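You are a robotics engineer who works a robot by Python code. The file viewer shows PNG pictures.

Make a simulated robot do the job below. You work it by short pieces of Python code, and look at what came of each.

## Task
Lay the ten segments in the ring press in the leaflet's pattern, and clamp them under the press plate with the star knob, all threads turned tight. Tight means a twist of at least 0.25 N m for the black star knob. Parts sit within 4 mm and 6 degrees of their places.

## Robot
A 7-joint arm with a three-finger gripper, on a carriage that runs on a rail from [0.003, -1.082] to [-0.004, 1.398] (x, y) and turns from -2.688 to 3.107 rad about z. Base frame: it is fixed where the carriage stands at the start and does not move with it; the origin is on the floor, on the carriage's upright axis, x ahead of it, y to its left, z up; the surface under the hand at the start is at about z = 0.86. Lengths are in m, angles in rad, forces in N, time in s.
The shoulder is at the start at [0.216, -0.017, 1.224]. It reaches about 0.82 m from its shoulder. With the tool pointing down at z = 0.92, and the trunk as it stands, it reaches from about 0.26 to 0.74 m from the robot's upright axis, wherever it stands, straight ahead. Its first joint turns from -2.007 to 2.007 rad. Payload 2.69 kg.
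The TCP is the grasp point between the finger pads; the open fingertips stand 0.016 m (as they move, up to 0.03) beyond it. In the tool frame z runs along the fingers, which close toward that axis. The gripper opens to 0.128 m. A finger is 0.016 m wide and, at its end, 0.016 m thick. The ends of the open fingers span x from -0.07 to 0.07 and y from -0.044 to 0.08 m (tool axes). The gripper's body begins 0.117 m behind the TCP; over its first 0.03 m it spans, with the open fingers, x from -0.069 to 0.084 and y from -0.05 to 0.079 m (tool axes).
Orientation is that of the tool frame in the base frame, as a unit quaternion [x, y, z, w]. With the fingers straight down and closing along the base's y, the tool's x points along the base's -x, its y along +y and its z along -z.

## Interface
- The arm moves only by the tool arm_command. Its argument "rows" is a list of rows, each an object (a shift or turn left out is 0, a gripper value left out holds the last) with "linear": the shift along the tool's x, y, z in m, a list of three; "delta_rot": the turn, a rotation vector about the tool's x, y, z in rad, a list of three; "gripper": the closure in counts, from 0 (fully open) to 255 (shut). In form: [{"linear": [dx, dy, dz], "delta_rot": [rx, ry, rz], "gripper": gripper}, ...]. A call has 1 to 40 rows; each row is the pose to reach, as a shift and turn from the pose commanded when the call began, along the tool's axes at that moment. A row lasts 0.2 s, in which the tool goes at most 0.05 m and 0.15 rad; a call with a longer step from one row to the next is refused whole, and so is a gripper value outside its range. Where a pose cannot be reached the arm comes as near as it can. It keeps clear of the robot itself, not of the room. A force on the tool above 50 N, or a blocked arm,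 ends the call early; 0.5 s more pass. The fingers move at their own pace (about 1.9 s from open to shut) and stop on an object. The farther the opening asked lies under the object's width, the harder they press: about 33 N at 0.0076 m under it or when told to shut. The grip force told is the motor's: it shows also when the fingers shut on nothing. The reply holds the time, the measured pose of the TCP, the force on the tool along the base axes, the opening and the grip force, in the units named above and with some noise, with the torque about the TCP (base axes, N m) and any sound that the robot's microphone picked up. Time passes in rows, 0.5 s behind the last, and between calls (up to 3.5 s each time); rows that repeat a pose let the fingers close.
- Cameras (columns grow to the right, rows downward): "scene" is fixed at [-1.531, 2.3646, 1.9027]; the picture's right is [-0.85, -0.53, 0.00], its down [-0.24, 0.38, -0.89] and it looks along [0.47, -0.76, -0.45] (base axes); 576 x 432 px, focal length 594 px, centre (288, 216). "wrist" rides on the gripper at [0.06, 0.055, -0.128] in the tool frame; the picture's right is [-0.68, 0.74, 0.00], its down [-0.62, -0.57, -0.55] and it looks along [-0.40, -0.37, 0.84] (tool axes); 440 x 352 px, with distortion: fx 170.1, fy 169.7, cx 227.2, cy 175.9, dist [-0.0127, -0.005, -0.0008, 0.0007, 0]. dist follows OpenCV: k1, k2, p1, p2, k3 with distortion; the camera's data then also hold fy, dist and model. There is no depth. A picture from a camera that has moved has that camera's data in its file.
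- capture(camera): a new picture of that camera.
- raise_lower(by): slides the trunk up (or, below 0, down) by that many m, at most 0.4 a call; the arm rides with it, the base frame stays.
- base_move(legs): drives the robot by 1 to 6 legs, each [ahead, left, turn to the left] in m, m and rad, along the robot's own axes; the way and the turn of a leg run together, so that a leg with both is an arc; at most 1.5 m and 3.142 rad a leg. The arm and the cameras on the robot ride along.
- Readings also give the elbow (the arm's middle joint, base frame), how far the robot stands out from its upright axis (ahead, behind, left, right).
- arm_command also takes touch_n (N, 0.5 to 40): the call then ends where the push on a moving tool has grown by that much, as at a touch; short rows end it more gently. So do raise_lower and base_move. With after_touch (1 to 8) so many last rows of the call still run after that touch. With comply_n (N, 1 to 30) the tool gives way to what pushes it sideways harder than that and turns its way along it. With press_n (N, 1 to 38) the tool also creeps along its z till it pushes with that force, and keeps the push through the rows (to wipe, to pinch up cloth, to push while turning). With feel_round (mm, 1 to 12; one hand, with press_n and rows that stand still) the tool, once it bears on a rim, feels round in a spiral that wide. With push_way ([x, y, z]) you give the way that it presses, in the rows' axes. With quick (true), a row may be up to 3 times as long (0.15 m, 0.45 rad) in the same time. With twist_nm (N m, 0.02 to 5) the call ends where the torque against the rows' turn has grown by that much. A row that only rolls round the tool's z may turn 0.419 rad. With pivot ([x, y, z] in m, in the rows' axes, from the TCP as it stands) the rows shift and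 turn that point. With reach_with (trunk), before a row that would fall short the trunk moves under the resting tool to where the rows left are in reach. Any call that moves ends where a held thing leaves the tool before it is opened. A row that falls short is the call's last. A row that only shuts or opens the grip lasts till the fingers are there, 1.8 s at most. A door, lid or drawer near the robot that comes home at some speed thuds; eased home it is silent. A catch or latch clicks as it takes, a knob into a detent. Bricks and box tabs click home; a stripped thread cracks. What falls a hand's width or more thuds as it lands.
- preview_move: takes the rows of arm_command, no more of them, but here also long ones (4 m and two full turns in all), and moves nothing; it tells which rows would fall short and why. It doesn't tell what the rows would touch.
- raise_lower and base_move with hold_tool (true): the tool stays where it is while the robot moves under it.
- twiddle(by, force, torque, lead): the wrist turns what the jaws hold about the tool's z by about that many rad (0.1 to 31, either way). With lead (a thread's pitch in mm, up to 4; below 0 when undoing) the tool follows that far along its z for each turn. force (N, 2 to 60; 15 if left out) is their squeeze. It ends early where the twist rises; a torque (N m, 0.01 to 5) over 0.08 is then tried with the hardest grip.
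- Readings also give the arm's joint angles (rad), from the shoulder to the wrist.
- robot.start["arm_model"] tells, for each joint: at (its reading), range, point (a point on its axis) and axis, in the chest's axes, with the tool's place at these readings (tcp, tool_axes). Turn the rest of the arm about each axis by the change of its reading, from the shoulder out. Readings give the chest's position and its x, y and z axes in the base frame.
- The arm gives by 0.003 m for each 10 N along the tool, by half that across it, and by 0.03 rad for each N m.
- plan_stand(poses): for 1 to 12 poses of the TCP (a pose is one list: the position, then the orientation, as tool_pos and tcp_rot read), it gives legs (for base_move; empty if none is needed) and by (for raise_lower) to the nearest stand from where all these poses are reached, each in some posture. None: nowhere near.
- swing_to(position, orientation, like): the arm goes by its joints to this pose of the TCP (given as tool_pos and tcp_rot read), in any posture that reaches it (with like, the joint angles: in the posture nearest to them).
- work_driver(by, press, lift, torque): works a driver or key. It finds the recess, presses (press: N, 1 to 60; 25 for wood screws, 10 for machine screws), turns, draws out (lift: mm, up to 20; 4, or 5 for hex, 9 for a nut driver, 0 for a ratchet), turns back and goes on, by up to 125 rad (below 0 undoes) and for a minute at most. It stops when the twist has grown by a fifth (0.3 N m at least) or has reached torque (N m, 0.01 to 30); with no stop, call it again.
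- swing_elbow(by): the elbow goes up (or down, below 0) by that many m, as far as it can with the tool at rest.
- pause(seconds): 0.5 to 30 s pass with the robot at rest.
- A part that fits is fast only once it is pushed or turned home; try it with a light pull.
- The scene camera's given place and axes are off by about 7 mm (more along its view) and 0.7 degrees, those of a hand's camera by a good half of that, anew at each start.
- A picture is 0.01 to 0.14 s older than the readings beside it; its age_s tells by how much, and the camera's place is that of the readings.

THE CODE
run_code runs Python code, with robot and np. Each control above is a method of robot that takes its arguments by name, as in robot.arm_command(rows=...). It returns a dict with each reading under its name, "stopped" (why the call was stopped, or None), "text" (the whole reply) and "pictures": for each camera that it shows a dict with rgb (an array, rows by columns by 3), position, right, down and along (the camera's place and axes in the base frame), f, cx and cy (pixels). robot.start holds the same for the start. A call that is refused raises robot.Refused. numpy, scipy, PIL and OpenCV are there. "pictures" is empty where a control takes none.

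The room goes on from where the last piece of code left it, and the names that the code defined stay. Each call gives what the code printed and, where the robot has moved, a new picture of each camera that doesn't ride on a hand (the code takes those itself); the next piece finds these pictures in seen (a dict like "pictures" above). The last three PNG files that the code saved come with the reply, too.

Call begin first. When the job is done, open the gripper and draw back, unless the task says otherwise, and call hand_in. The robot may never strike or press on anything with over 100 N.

Request:
begin()

```text
The code runs in /workdir/runs/start0.
t: 0.0
tool_pos: [0.5627, -0.0721, 1.1958]
tcp_rot: [-0.001, 1.0, 0.001, 0.0]
wrist_force: [0.5, 0.5, -0.8]
torque: [-0.03, 0.01, 0.05]
grip_width: 0.128
finger_force: 0.0
joint angles: [0.11, 0.045, 0.3, 1.564, -0.445, 1.522, -0.6]
elbow: [0.3321, -0.0366, 1.5093]
trunk travel left (down, up): [-0.861, 0.129]
robot x, y, heading: [-0.0006, -0.0027, 0.004]
stands out: [0.644, 0.219, 1.609, 1.292]
chest position: [0.0002, -0.0013, 1.2438]
chest axes: [[1.0, 0.0, 0.0], [0.0, 1.0, 0.0], [0.0, 0.0, 1.0]]
at 0 s; pictures: scene
```

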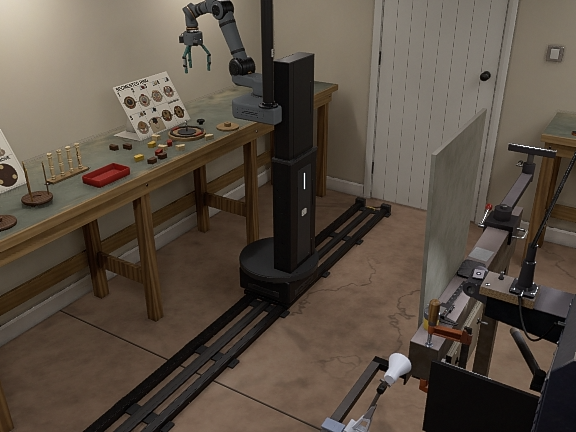

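```python
from PIL import Image
import cv2, json
print({k:v for k,v in robot.start.items() if k not in('pictures',)})
r=robot.capture(camera='wrist')
print(r['text'])
p=r['pictures']['wrist']
print({k:v for k,v in p.items() if k!='rgb'})
Image.fromarray(p['rgb']).resize((1320,1056),Image.LANCZOS).save('w.png')
s=robot.start['pictures']['scene']['rgb']
Image.fromarray(s[50:220,60:290]).resize((1380,1020),Image.LANCZOS).save('s.png')
```

```text
{'stopped': None, 'text': 't: 0.0\ntool_pos: [0.5627, -0.0721, 1.1958]\ntcp_rot: [-0.001, 1.0, 0.001, 0.0]\nwrist_force: [0.5, 0.5, -0.8]\ntorque: [-0.03, 0.01, 0.05]\ngrip_width: 0.128\nfinger_force: 0.0\njoint angles: [0.11, 0.045, 0.3, 1.564, -0.445, 1.522, -0.6]\nelbow: [0.3321, -0.0366, 1.5093]\ntrunk travel left (down, up): [-0.861, 0.129]\nrobot x, y, heading: [-0.0006, -0.0027, 0.004]\nstands out: [0.644, 0.219, 1.609, 1.292]\nchest position: [0.0002, -0.0013, 1.2438]\nchest axes: [[1.0, 0.0, 0.0], [0.0, 1.0, 0.0], [0.0, 0.0, 1.0]]', 't': 0.0, 'tool_pos': [0.5627, -0.0721, 1.1958], 'tcp_rot': [-0.001, 1.0, 0.001, 0.0], 'wrist_force': [0.5, 0.5, -0.8], 'torque': [-0.03, 0.01, 0.05], 'grip_width': 0.128, 'finger_force': 0.0, 'joint angles': [0.11, 0.045, 0.3, 1.564, -0.445, 1.522, -0.6], 'elbow': [0.3321, -0.0366, 1.5093], 'trunk travel left (down, up)': [-0.861, 0.129], 'robot x, y, heading': [-0.0006, -0.0027, 0.004], 'stands out': [0.644, 0.219, 1.609, 1.292], 'chest position': [0.0002, -0.0013, 1.2438], 'chest axes': [[1.0, 0.0, 0.0], [0.0, 1.0, 0.0], [0.0, 0.0, 1.0]], 'arm_model': {'at': [0.11013, 0.0459, 0.29932, 1.56294, -0.44419, 1.52123, -0.60039], 'range': [[-1.95477, 1.95477], [-2.35619, 2.35619], [-0.31416, 2.70526], [0.03491, 2.56563], [-2.86234, 2.86234], [-2.86234, 2.86234], [-3.00197, 3.00197]], 'point': [[0.06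, 0.0, -0.1], [0.2161, -0.0173, -0.02], [0.2161, -0.0173, 0.0], [0.3329, -0.0356, 0.2641], [0.4134, -0.0483, 0.2763], [0.5634, -0.0719, 0.2307], [0.5634, -0.0719, 0.1607]], 'axis': [[0.0, 0.0, -1.0], [0.0, 0.0, -1.0], [0.1555, 0.9878, 0.0], [0.1555, 0.9878, 0.0], [0.9462, -0.1489, -0.2874], [0.4891, 0.7145, -0.5002], [-0.0001, 0.0, -1.0]], 'slides': [False, False, False, False, False, False, False], 'tcp': [0.5633, -0.0719, -0.0493], 'tool_axes': [[-1.0, -0.0001, 0.0001], [-0.0001, 1.0, 0.0], [-0.0001, 0.0, -1.0]]}}
taken
{'position': array([ 0.5033, -0.0158,  1.3242]), 'right': array([ 0.6768,  0.7361, -0.0021]), 'down': array([ 0.6166, -0.5654,  0.5478]), 'along': array([ 0.4021, -0.3722, -0.8366]), 'f': 170.1, 'cx': 227.2, 'cy': 175.9, 'fy': 169.7, 'dist': array([-0.0127, -0.005 , -0.0008,  0.0007,  0.    ]), 'model': 'radial', 'age_s': 0.081}
at 0 s; pictures: w.png, s.png
```

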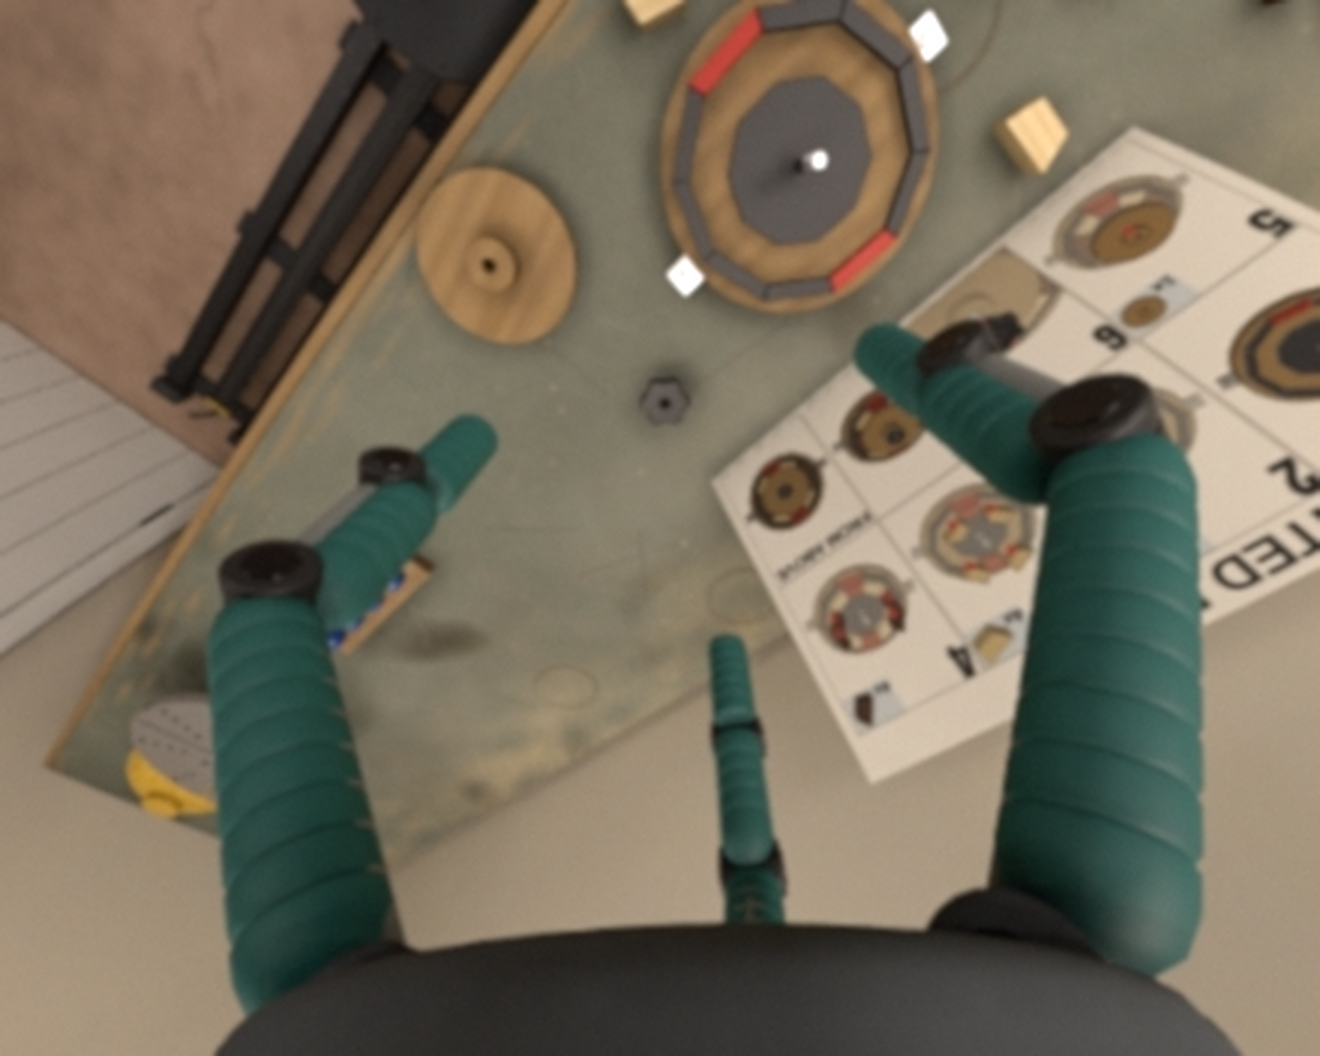

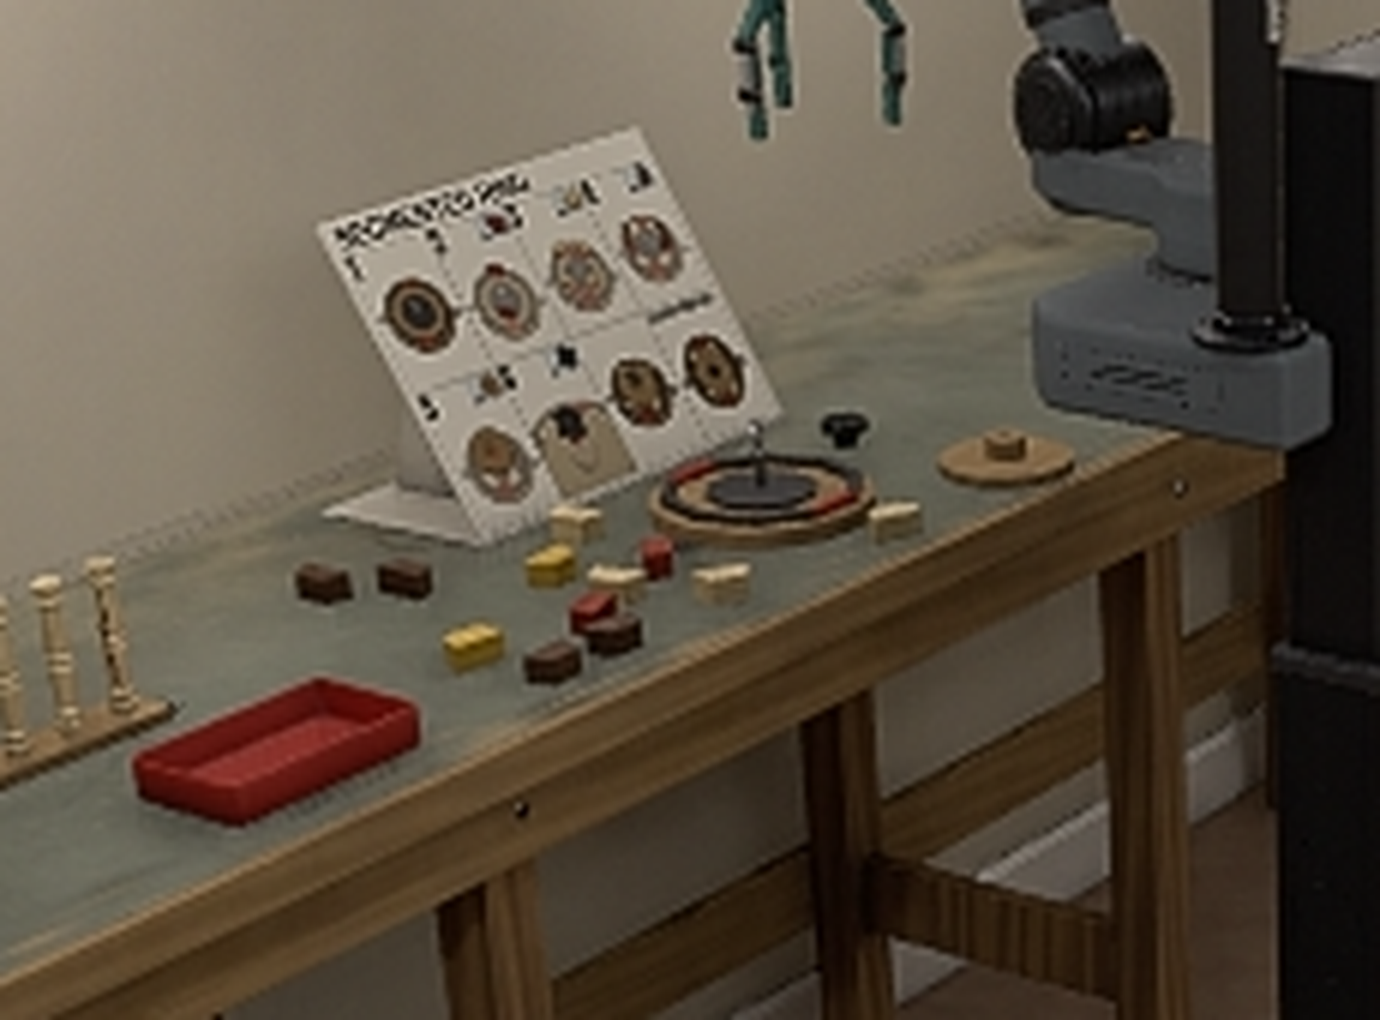

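```python
from scipy.spatial.transform import Rotation as Rot
from PIL import ImageDraw
S={'last':robot.start}
def upd(r):
    if 'tool_pos' in r: S['last']=r
    return r
def cap():
    r=robot.capture(camera='wrist'); return r['pictures']['wrist']
def Kd(p):
    K=np.array([[p['f'],0,p['cx']],[0,p.get('fy',p['f']),p['cy']],[0,0,1.]])
    return K,np.array(p.get('dist',np.zeros(5)),float)
def Rc(p):
    M=np.array([p['right'],p['down'],p['along']],float)
    U,_,Vt=np.linalg.svd(M); return U@Vt
def proj(p,P):
    P=np.asarray(P,float); sh=P.shape[:-1]
    q=(P.reshape(-1,3)-p['position'])@Rc(p).T
    K,d=Kd(p)
    z=np.maximum(q[:,2],1e-6)
    x=q[:,0]/z;y=q[:,1]/z;r2=x*x+y*y
    r2c=np.minimum(r2,4.0)
    k=1+d[0]*r2c+d[1]*r2c**2+d[4]*r2c**3
    xd=x*k+2*d[2]*x*y+d[3]*(r2+2*x*x); yd=y*k+d[2]*(r2+2*y*y)+2*d[3]*x*y
    uv=np.stack([K[0,0]*xd+K[0,2],K[1,1]*yd+K[1,2]],-1)
    uv[(q[:,2]<=1e-3)|(r2>4)]=-1e4
    return uv.reshape(sh+(2,))
def ray(p,uv):
    K,d=Kd(p)
    n=cv2.undistortPointsIter(np.array(uv,float).reshape(-1,1,2),K,d,None,None,(3,50,1e-9)).reshape(-1,2)
    v=np.c_[n,np.ones(len(n))]@Rc(p)
    return v/np.linalg.norm(v,axis=1,keepdims=True)
def onz(p,uv,z):
    v=ray(p,uv); t=(z-p['position'][2])/v[:,2]
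    return p['position']+v*t[:,None]
def ortho(p,x0,x1,y0,y1,z,res=0.0005,grid=0.05,name=None):
    # up = +x, left = +y
    xs=np.arange(x1,x0,-res); ys=np.arange(y1,y0,-res)
    X,Y=np.meshgrid(xs,ys,indexing='ij')
    uv=proj(p,np.stack([X,Y,np.full_like(X,z)],-1)).astype(np.float32)
    im=cv2.remap(p['rgb'],uv[...,0],uv[...,1],cv2.INTER_CUBIC)
    I=Image.fromarray(im)
    if grid:
        D=ImageDraw.Draw(I)
        for x in np.arange(np.ceil(x0/grid)*grid,x1,grid):
            v=(x1-x)/res; D.line([(0,v),(12,v)],fill=(0,255,255)); D.text((14,v-5),'%.3f'%x,fill=(0,255,255))
            for y in np.arange(np.ceil(y0/grid)*grid,y1,grid):
                u=(y1-y)/res; D.line([(u-3,v),(u+3,v)],fill=(0,255,255)); D.line([(u,v-3),(u,v+3)],fill=(0,255,255))
        for y in np.arange(np.ceil(y0/grid)*grid,y1,grid):
            u=(y1-y)/res; D.text((u-14,2),'%.3f'%y,fill=(0,255,255))
    if name: I.save(name)
    return I
def show(p,name='w.png',k=3,box=None):
    a=p['rgb']
    if box: a=a[box[1]:box[3],box[0]:box[2]]
    Image.fromarray(a).resize((a.shape[1]*k,a.shape[0]*k),Image.BICUBIC).save(name)
p0=p
ortho(p0,0.3,0.9,-0.35,0.4,0.87,res=0.0007,name='o.png')
ortho(robot.start['pictures']['scene'],0.3,0.9,-0.35,0.6,0.87,res=0.0008,name='o2.png')
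```

```text
at 0 s; pictures: o.png, o2.png
```

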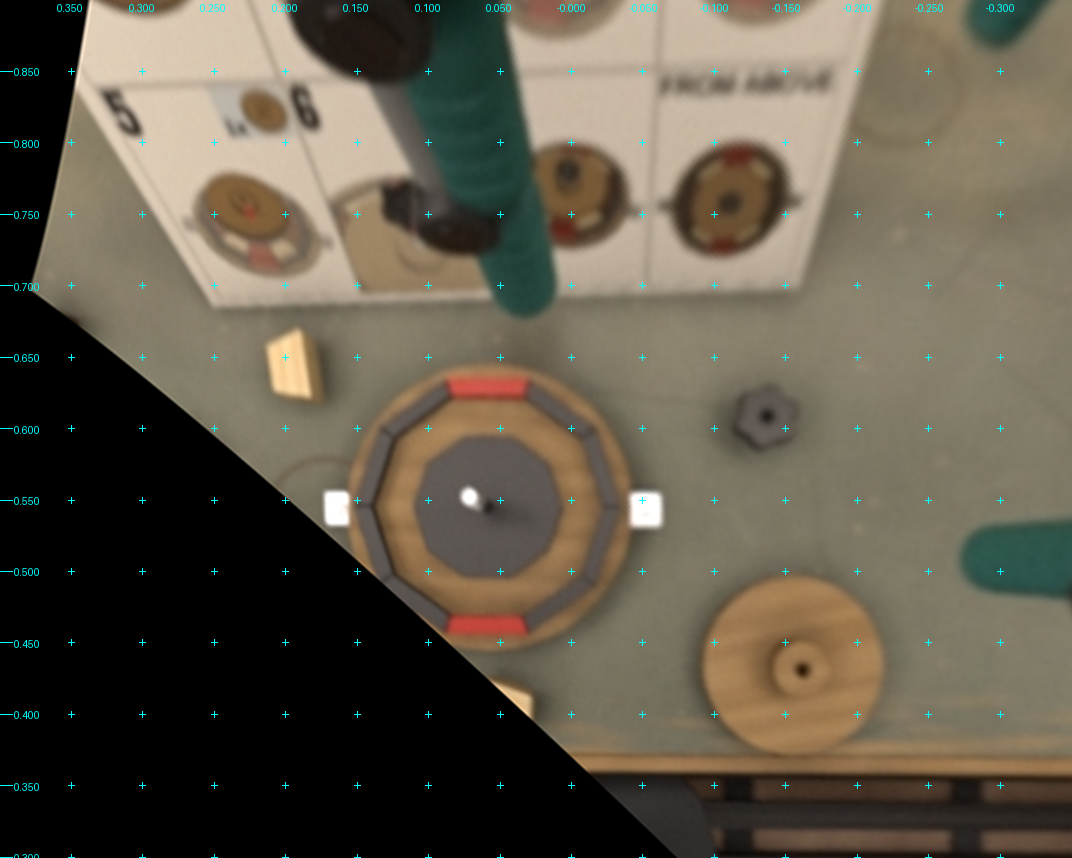

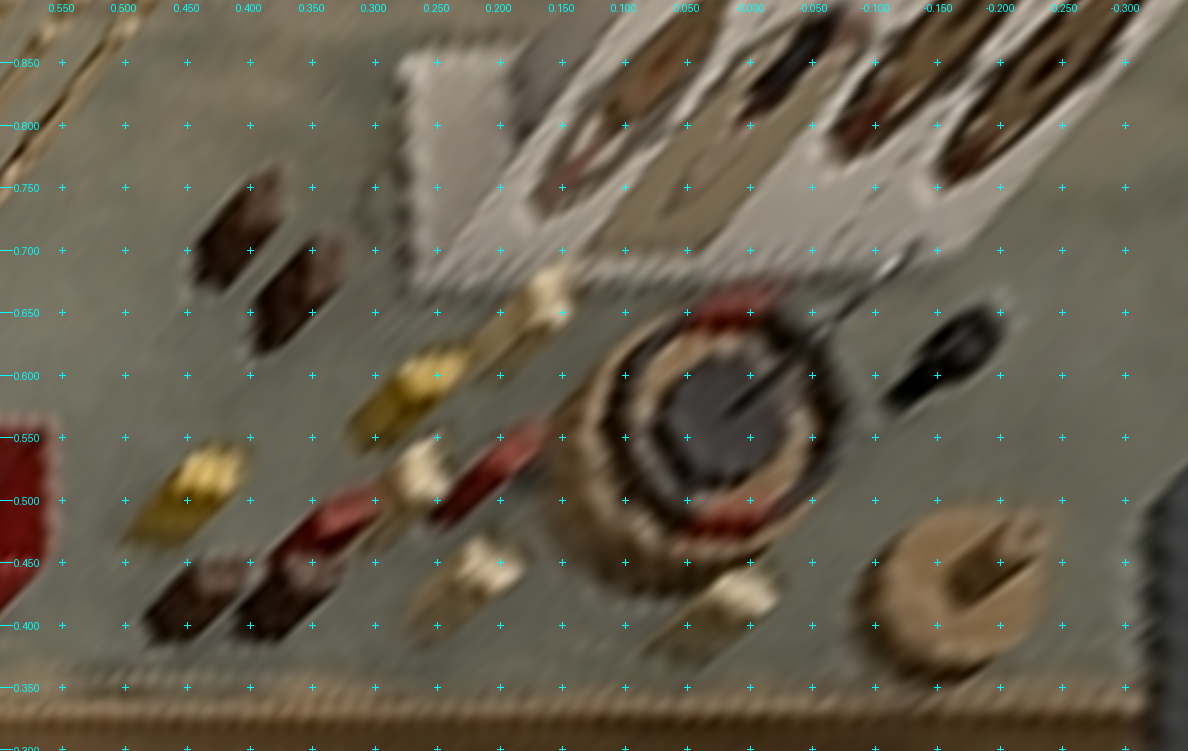

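```python
def tri(obs):
    A=np.zeros((3,3));b=np.zeros(3);L=[]
    for p,uv in obs:
        v=ray(p,[uv])[0];M=np.eye(3)-np.outer(v,v);A+=M;b+=M@p['position'];L.append((M,p['position']))
    X=np.linalg.solve(A,b)
    return X,[float(np.linalg.norm(M@(X-o))) for M,o in L]
sc=robot.start['pictures']['scene']
print(tri([(sc,(166.2,71)),(p0,(291,261))]))
print(tri([(sc,(60+785/6,50+415/6)),(p0,(711/3,483/3))]))
print(tri([(sc,(60+478/6,50+545/6)),(p0,(1133/3,127/3))]))
print('rod top',tri([(sc,(60+757/6,50+425/6)),(p0,(818/3,160/3))]))
print('knob',tri([(sc,(60+845/6,50+420/6)),(p0,(664/3,402/3))]))
print('plate',tri([(sc,(60+1005/6,50+435/6)),(p0,(489/3,265/3))]))
def Rdown(yaw):
    return Rot.from_euler('z',yaw)*Rot.from_quat([0,1,0,0])
def pose():
    r=S['last']; return np.array(r['tool_pos']),Rot.from_quat(r['tcp_rot'])
S['cmd']=pose()
def brief(r):
    print('t',r.get('t'),'pos',r.get('tool_pos'),'rot',r.get('tcp_rot'),'F',r.get('wrist_force'),'T',r.get('torque'),'w',r.get('grip_width'),'ff',r.get('finger_force'),'stop',r.get('stopped'))
def mkrows(P0,R0,P,R,step=0.04,rstep=0.13,g=None,hold=1):
    d=R0.inv().apply(np.array(P)-P0); rv=(R0.inv()*R).as_rotvec()
    n=int(max(1,np.ceil(np.linalg.norm(d)/step),np.ceil(np.linalg.norm(rv)/rstep)))
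    rows=[{'linear':(d*i/n).tolist(),'delta_rot':(rv*i/n).tolist()} for i in range(1,n+1)]
    rows+= [dict(rows[-1]) for _ in range(hold)]
    if g is not None:
        for w in rows: w['gripper']=g
    return rows
P0,R0=pose()
R=Rot.from_euler('y',-0.6)*Rdown(0.75)
print(robot.preview_move(rows=mkrows(P0,R0,[0.60,0.05,1.15],R))['text'])
```

```text
(array([ 0.83031628, -0.14507787,  1.13274367]), [0.0019389505802675322, 0.0019389505802674344])
(array([ 0.69826191, -0.1645241 ,  0.86609953]), [0.006445319980070839, 0.0064453199800707725])
(array([0.68833751, 0.25413252, 0.86197276]), [0.002297377732355925, 0.002297377732356044])
rod top (array([0.54019414, 0.05357571, 0.94117443]), [0.006460191773717997, 0.00646019177371802])
knob (array([ 0.60080308, -0.13709081,  0.88354776]), [0.006740722331139425, 0.006740722331139717])
plate (array([ 0.43001614, -0.16067977,  0.88856486]), [0.007150084128429432, 0.007150084128429417])
every row is in reach
at 0 s; pictures: scene
```

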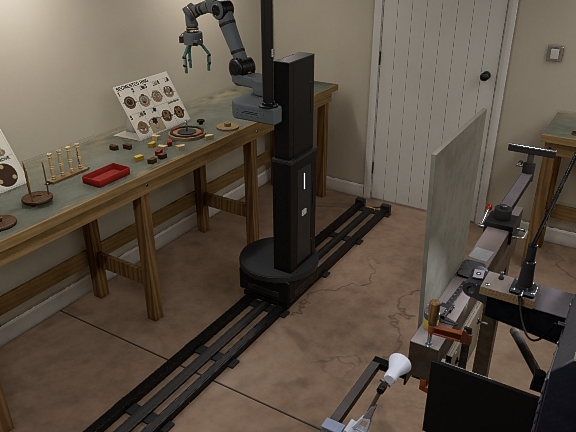

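```python
def go(P,R=None,g=None,step=0.04,rstep=0.13,hold=1,quiet=False,**kw):
    P0,R0=pose()
    if R is None: R=R0
    rows=mkrows(P0,R0,P,R,step,rstep,g,hold)
    if len(rows)>40: raise Exception('too many rows %d'%len(rows))
    r=upd(robot.arm_command(rows=rows,**kw))
    if not quiet or r['stopped']: brief(r)
    return r
LO=np.array([0.692,0.045,0.862]); LU=np.array([0.138,0,0.271]); LU/=np.linalg.norm(LU); LR=np.array([-0.02,-1,0.]); LR/=np.linalg.norm(LR)
def leaf(p,name,a0=-0.23,a1=0.23,b0=-0.01,b1=0.32,res=0.00035):
    A,B=np.meshgrid(np.arange(a0,a1,res),np.arange(b1,b0,-res))
    uv=proj(p,LO+A[...,None]*LR+B[...,None]*LU).astype(np.float32)
    Image.fromarray(cv2.remap(p['rgb'],uv[...,0],uv[...,1],cv2.INTER_CUBIC)).save(name)
R=Rot.from_euler('y',-0.75)*Rdown(0.75)
print(robot.preview_move(rows=mkrows(P0,R0,[0.64,0.05,1.17],R))['text'])
r=go([0.64,0.05,1.17],R)
print(r['text'])
p1=cap(); show(p1); leaf(p1,'l.png')
```

```text
every row is in reach
t 3.1 pos [0.6406, 0.0497, 1.169] rot [-0.341, 0.867, -0.134, 0.339] F [0.6, 0.0, -0.5] T [-0.01, 0.01, -0.03] w 0.128 ff 0.1 stop None
t: 3.1
tool_pos: [0.6406, 0.0497, 1.169]
tcp_rot: [-0.341, 0.867, -0.134, 0.339]
wrist_force: [0.6, 0.0, -0.5]
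torque: [-0.01, 0.01, -0.03]
grip_width: 0.128
finger_force: 0.1
joint angles: [-0.372, 0.4, 0.103, 2.318, -0.59, -0.035, -0.164]
elbow: [0.2723, 0.0549, 1.527]
joints allow a turn about the tool's z of: [4.887, -4.887]
trunk travel left (down, up): [-0.861, 0.129]
robot x, y, heading: [-0.0006, -0.0027, 0.004]
stands out: [0.711, 0.218, 1.609, 1.292]
chest position: [0.0002, -0.0012, 1.2438]
chest axes: [[1.0, 0.0, 0.0], [0.0, 1.0, -0.0001], [0.0, 0.0001, 1.0]]
at 3 s; pictures: scene, w.png, l.png
```

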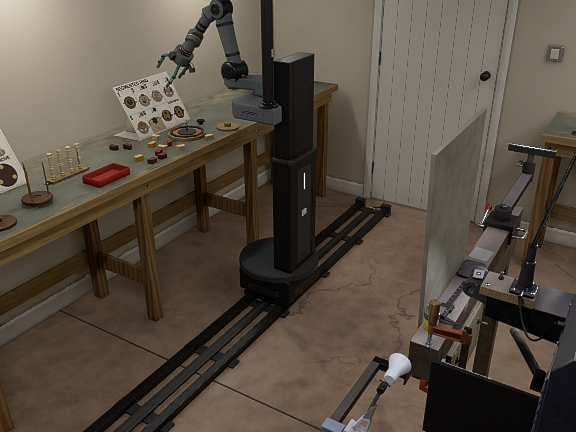

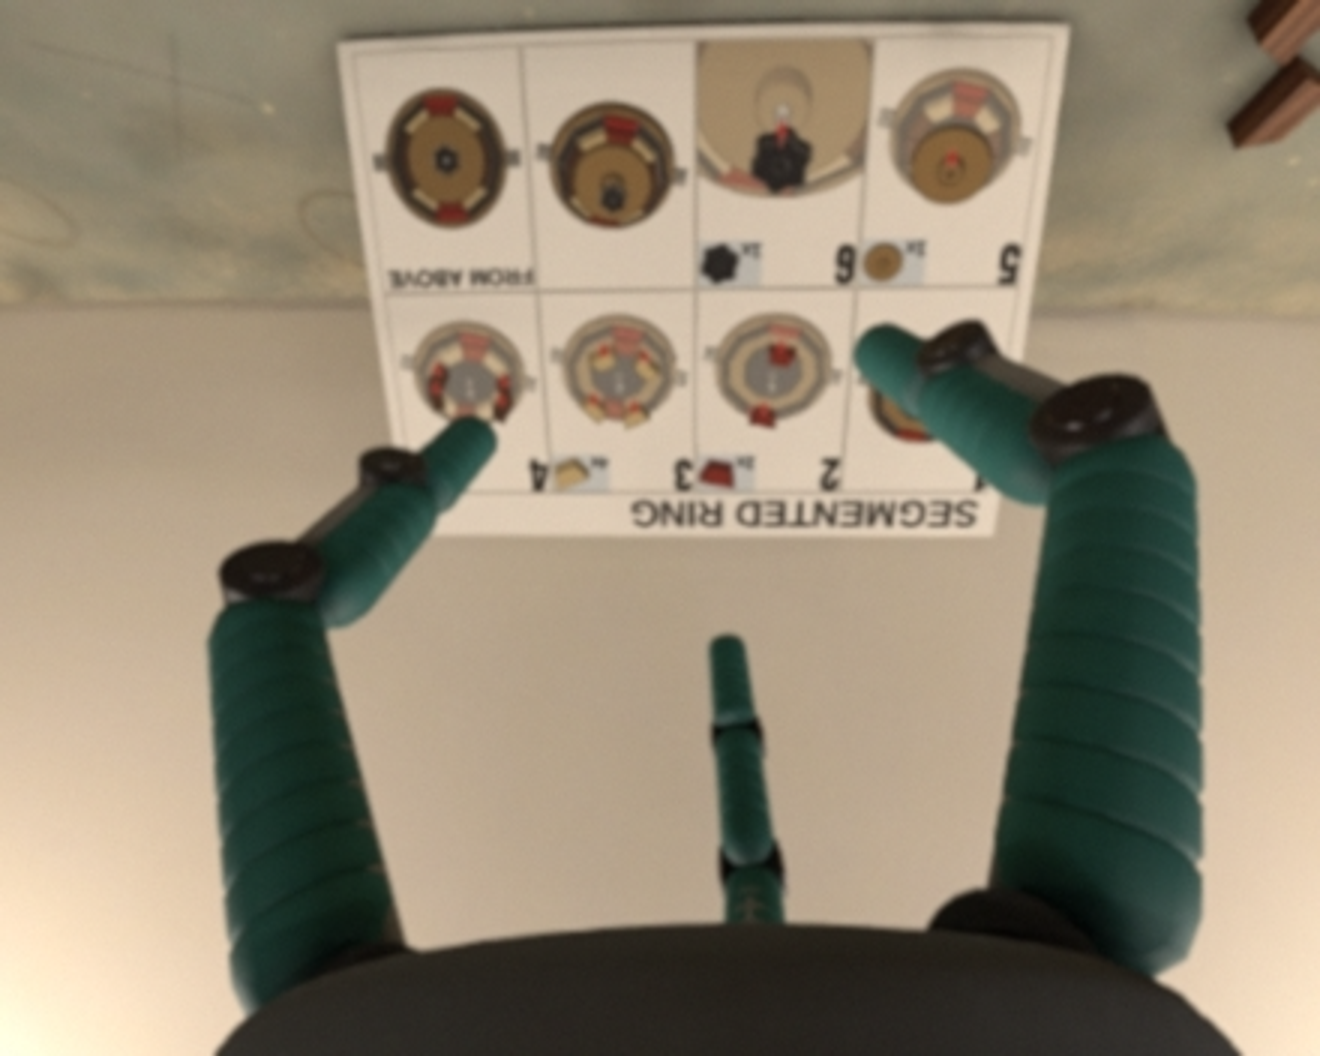

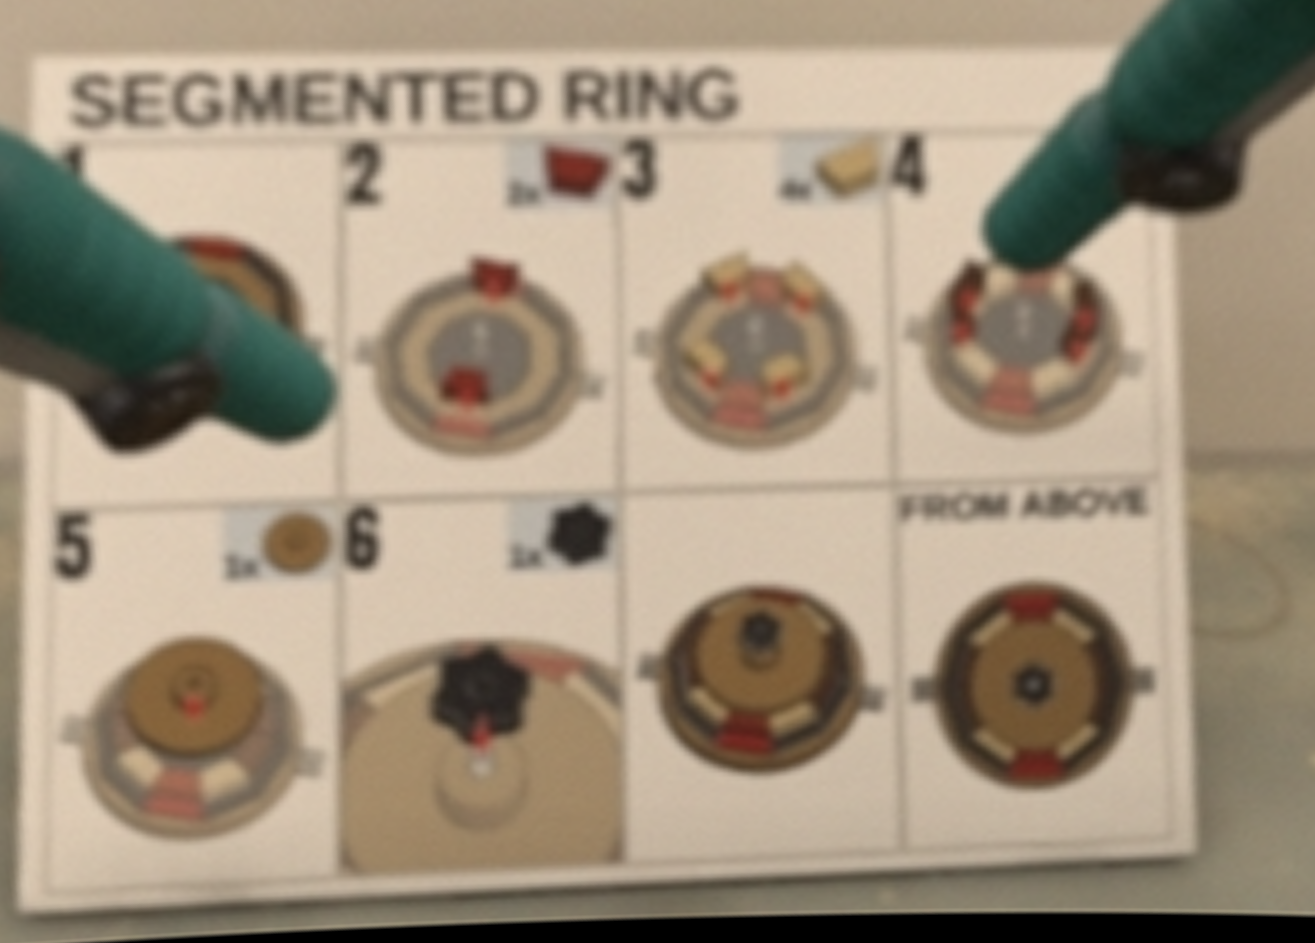

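```python
R=Rot.from_euler('y',-0.95)*Rdown(0.75)
print(robot.preview_move(rows=mkrows(*pose(),[0.71,-0.05,1.14],R))['text'])
r=go([0.71,-0.05,1.14],R)
p2=cap(); leaf(p2,'l.png',-0.05,0.23,-0.01,0.32,0.00028)
r=go([0.70,0.13,1.14],R)
p3=cap(); leaf(p3,'l2.png',-0.23,0.05,-0.01,0.32,0.00028)
```

```text
every row is in reach
t 4.6 pos [0.7118, -0.0507, 1.1401] rot [-0.323, 0.827, -0.169, 0.427] F [-0.5, -0.6, 1.0] T [0.03, 0.01, 0.04] w 0.128 ff 0.0 stop None
t 6.2 pos [0.6989, 0.1288, 1.1404] rot [-0.326, 0.827, -0.168, 0.427] F [0.3, 0.1, 0.0] T [0.04, 0.0, -0.02] w 0.128 ff 0.1 stop None
at 6 s; pictures: scene, l.png, l2.png
```

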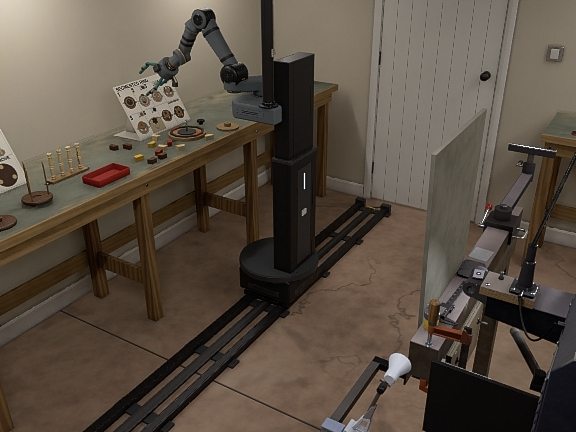

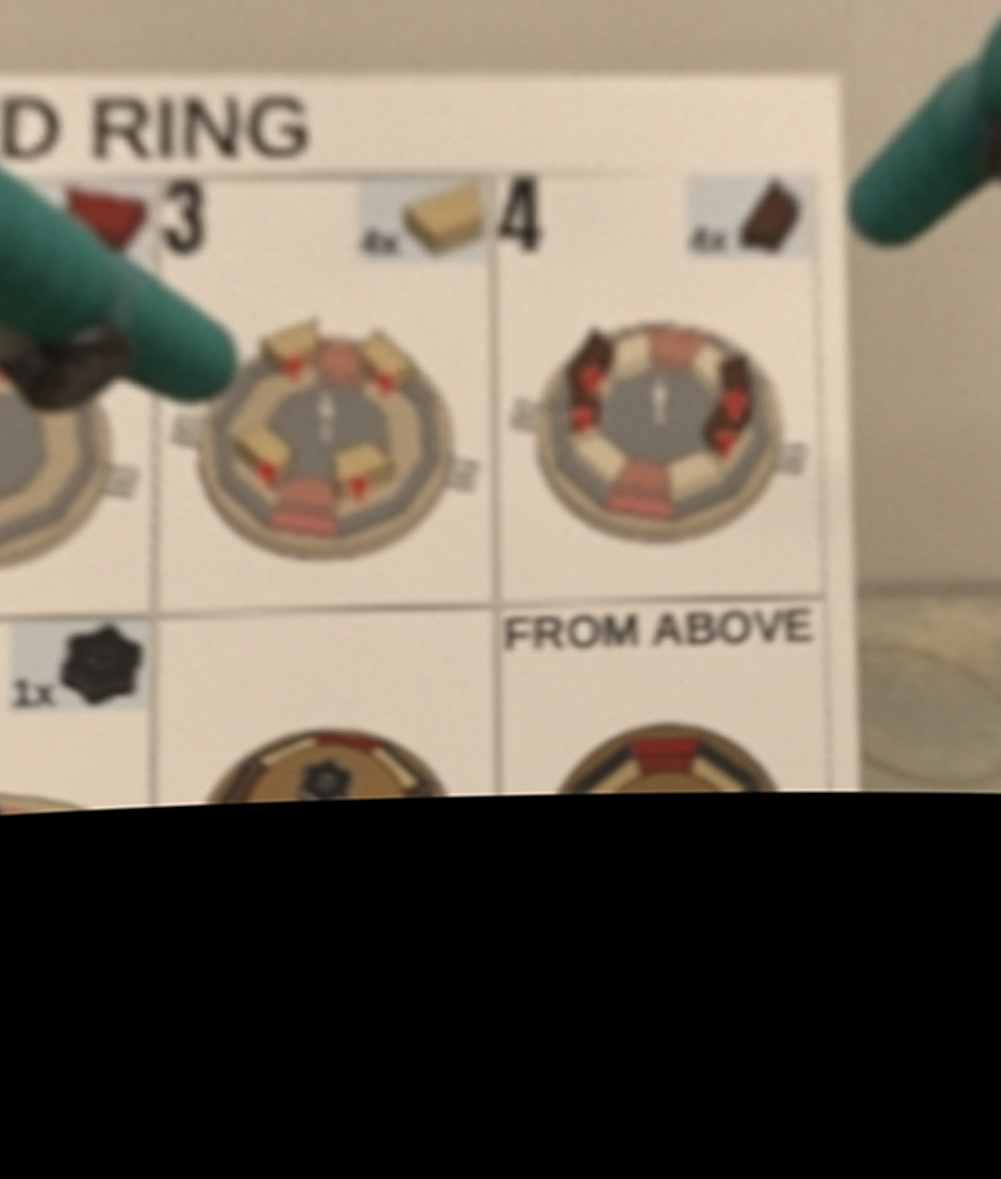

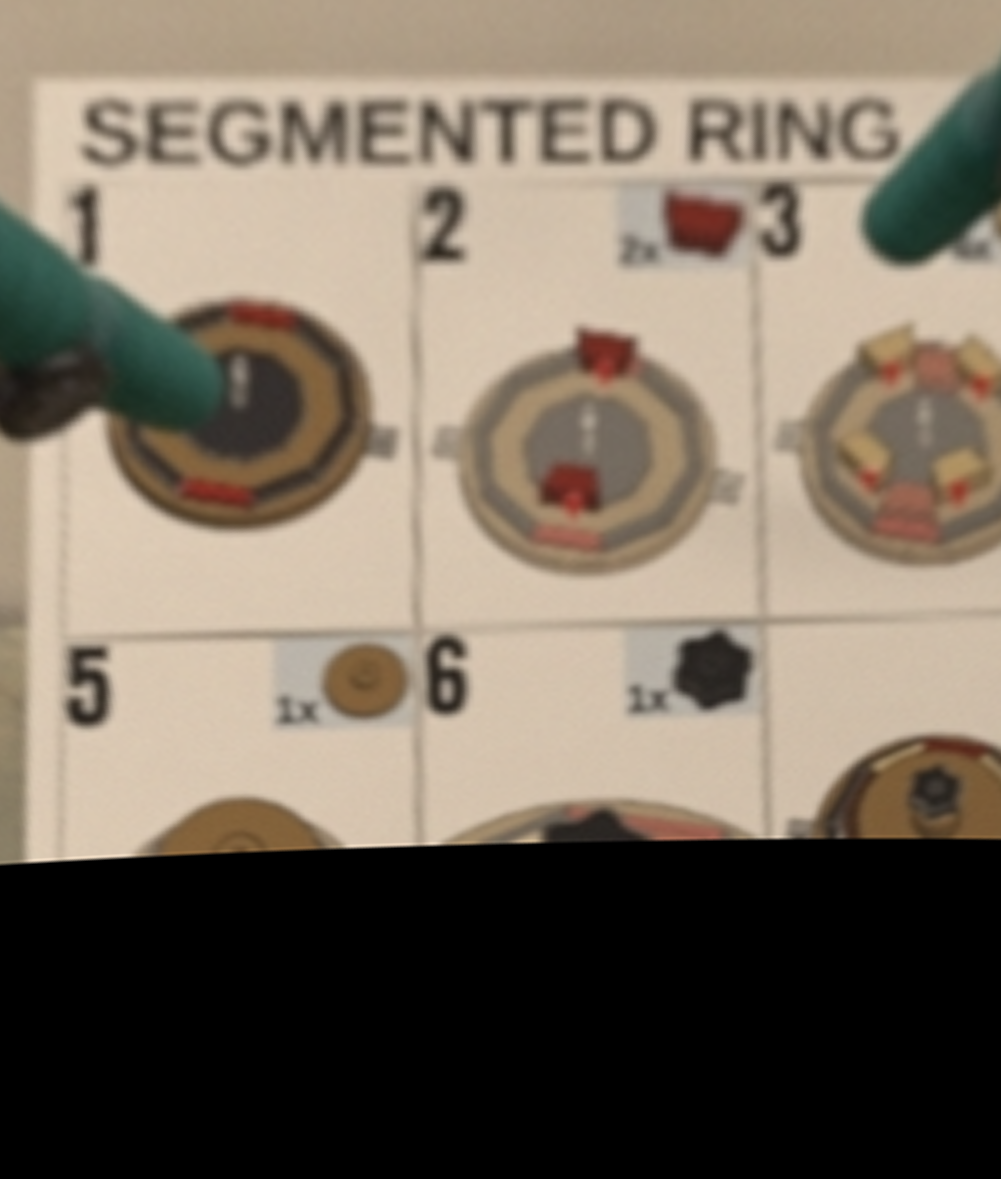

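```python
r=go([0.56,0.2,1.15],Rdown(0.75))
print(r['text'])
V=[]
def snap(tag=''):
    p=cap(); p=dict(p); p['tool']=pose(); p['tag']=tag; V.append(p); return p
r=go([0.56,0.28,1.10],Rdown(0.75),hold=2)
p=snap(); show(p); ortho(p,0.33,0.78,-0.05,0.55,0.88,res=0.0005,name='o.png')
```

```text
t 9.5 pos [0.5582, 0.202, 1.1506] rot [-0.367, 0.93, -0.001, 0.0] F [0.1, -0.3, 0.7] T [0.0, 0.01, 0.01] w 0.128 ff 0.0 stop None
t: 9.5
tool_pos: [0.5582, 0.202, 1.1506]
tcp_rot: [-0.367, 0.93, -0.001, 0.0]
wrist_force: [0.1, -0.3, 0.7]
torque: [0.0, 0.01, 0.01]
grip_width: 0.128
finger_force: 0.0
joint angles: [-0.913, 0.719, 0.541, 1.358, -0.429, 1.477, -0.984]
elbow: [0.3298, 0.1584, 1.4699]
joints allow a turn about the tool's z of: [4.538, -2.094]
trunk travel left (down, up): [-0.861, 0.129]
robot x, y, heading: [-0.0006, -0.0027, 0.004]
stands out: [0.646, 0.219, 1.609, 1.292]
chest position: [-0.0001, 0.0, 1.2439]
chest axes: [[1.0, 0.0, 0.0], [0.0, 1.0, -0.0001], [0.0, 0.0001, 1.0]]
t 11.1 pos [0.5593, 0.2796, 1.1001] rot [-0.368, 0.93, -0.001, -0.003] F [-0.3, 0.4, -0.7] T [-0.03, -0.01, 0.04] w 0.128 ff 0.1 stop None
at 11 s; pictures: scene, w.png, o.png
```

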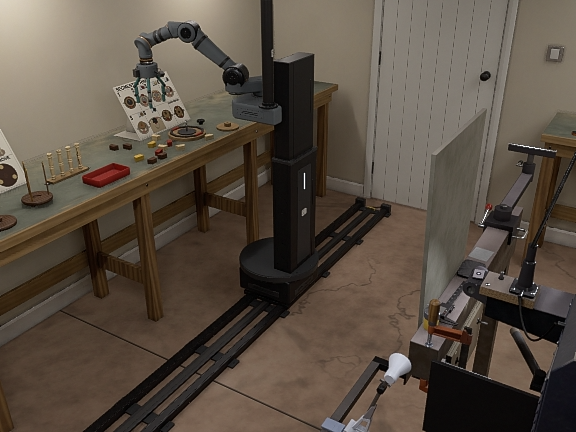

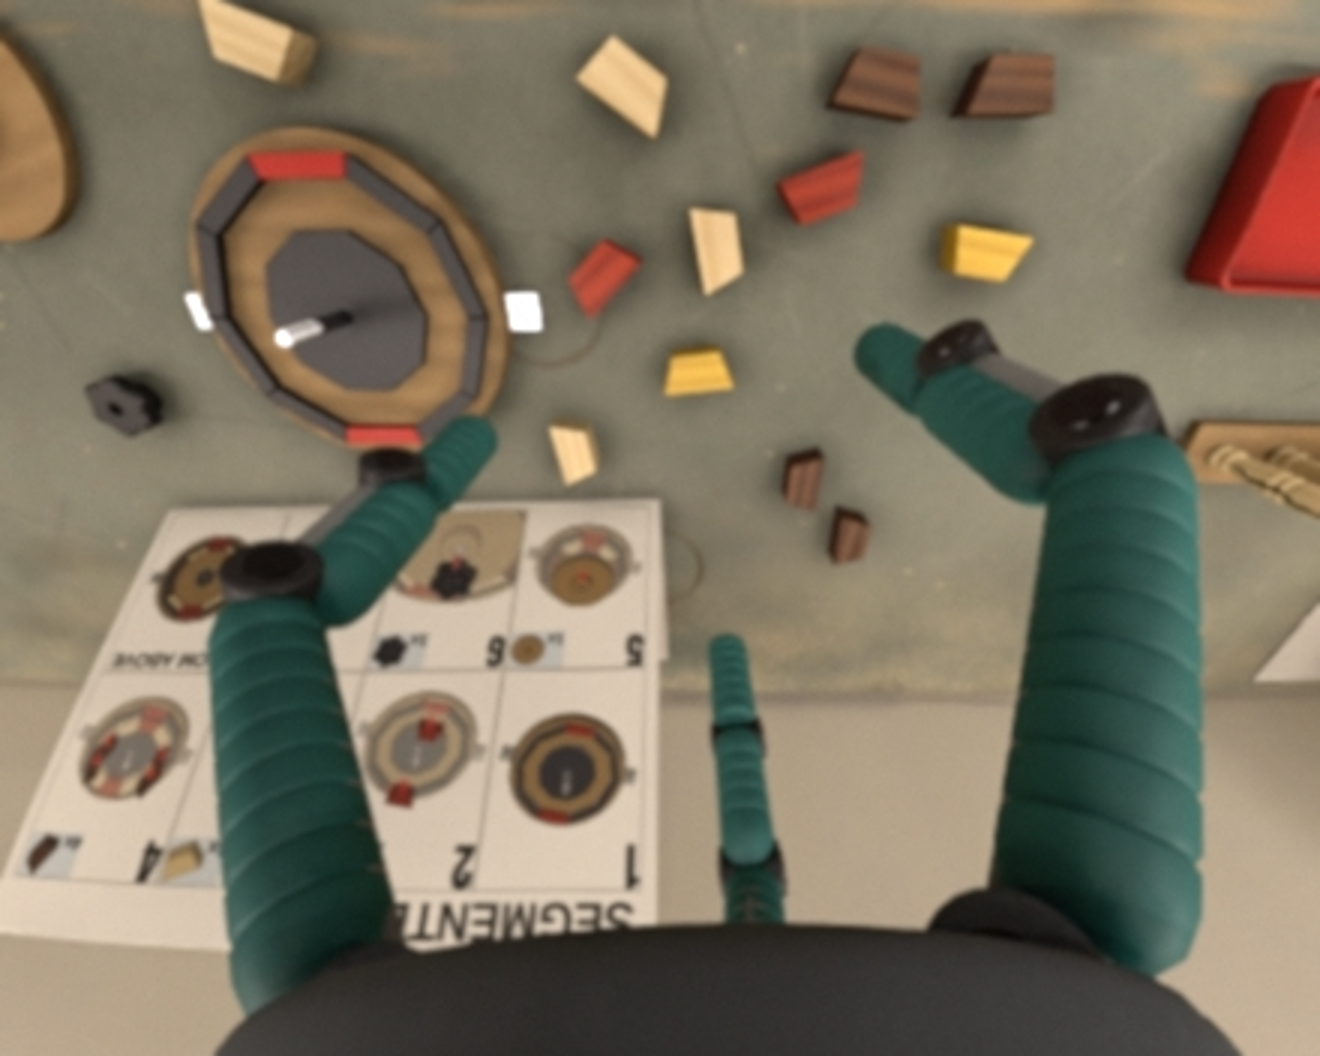

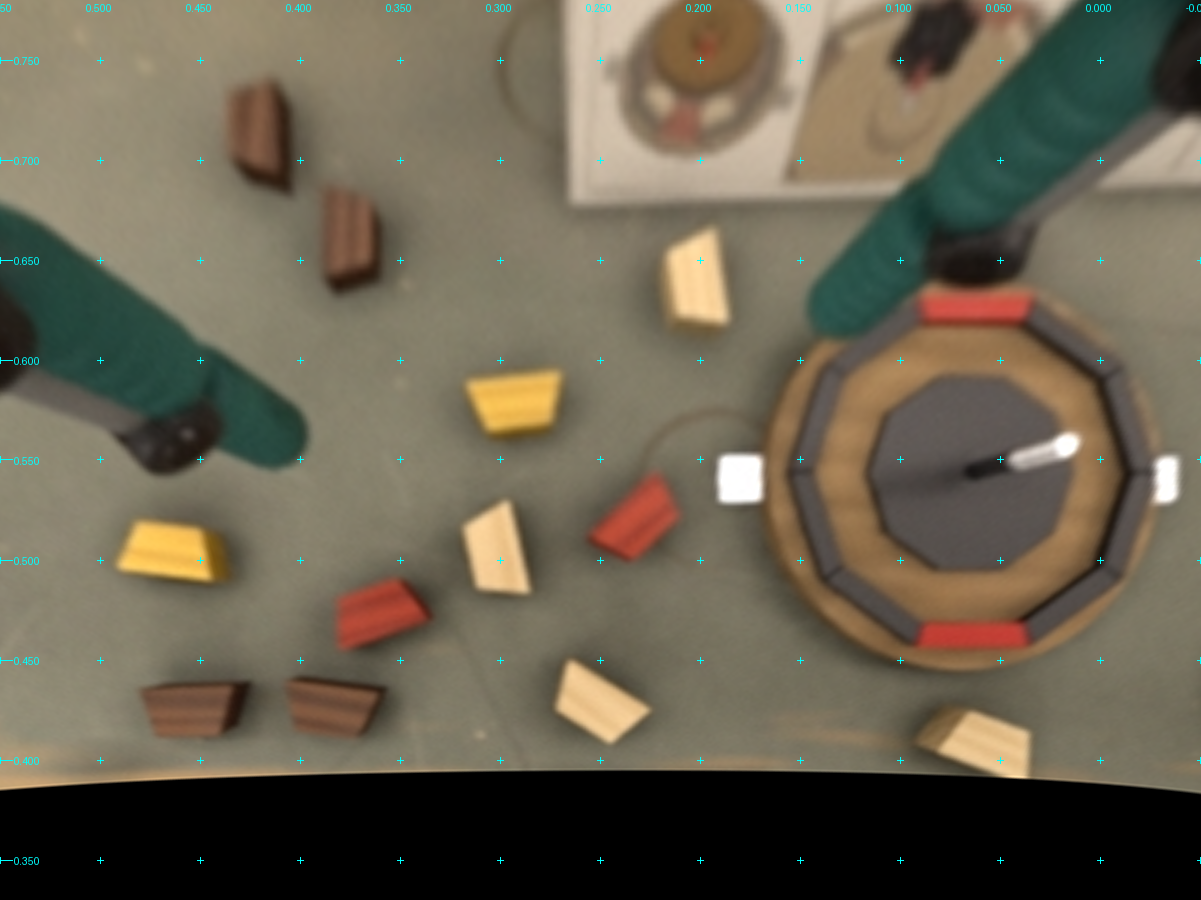

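```python
views=[([0.57,0.10,1.03],0.75),([0.56,0.06,1.02],-0.8),([0.53,0.06,1.02],-2.35),([0.55,0.06,1.02],2.3)]
ims=[]
for P,yw in views[:3]:
    pv=robot.preview_move(rows=mkrows(*pose(),P,Rdown(yw)))['text']
    if 'every row' not in pv: print(pv); break
    r=go(P,Rdown(yw),hold=3)
    print(r['joint angles'], r.get("joints allow a turn about the tool's z of"))
    p=snap(); ims.append(p['rgb'])
Image.fromarray(np.vstack([np.hstack(ims[:2]),np.hstack([ims[2],ims[2]*0])])).resize((1760,1408),Image.BICUBIC).save('w.png')
```

```text
t 12.9 pos [0.5691, 0.0999, 1.0281] rot [-0.364, 0.931, 0.003, -0.001] F [0.3, 0.1, -0.2] T [0.03, -0.02, 0.02] w 0.128 ff 0.0 stop None
[-0.937, 1.002, 0.737, 1.541, -0.267, 1.014, -1.084] [4.189, -2.094]
t 16.0 pos [0.5623, 0.061, 1.0193] rot [0.387, 0.922, 0.002, 0.001] F [0.0, 0.0, -0.7] T [0.04, 0.01, -0.05] w 0.128 ff 0.0 stop None
[-1.075, 1.257, 0.806, 1.461, -0.269, 1.019, 0.339] [2.793, -3.491]
t 19.1 pos [0.5306, 0.0607, 1.0214] rot [0.923, 0.384, 0.001, 0.003] F [-0.4, -0.2, 1.0] T [-0.03, 0.02, -0.01] w 0.128 ff 0.1 stop None
[-1.304, 1.515, 0.833, 1.44, -0.271, 1.011, 1.874] [1.222, -5.061]
at 19 s; pictures: scene, w.png
```

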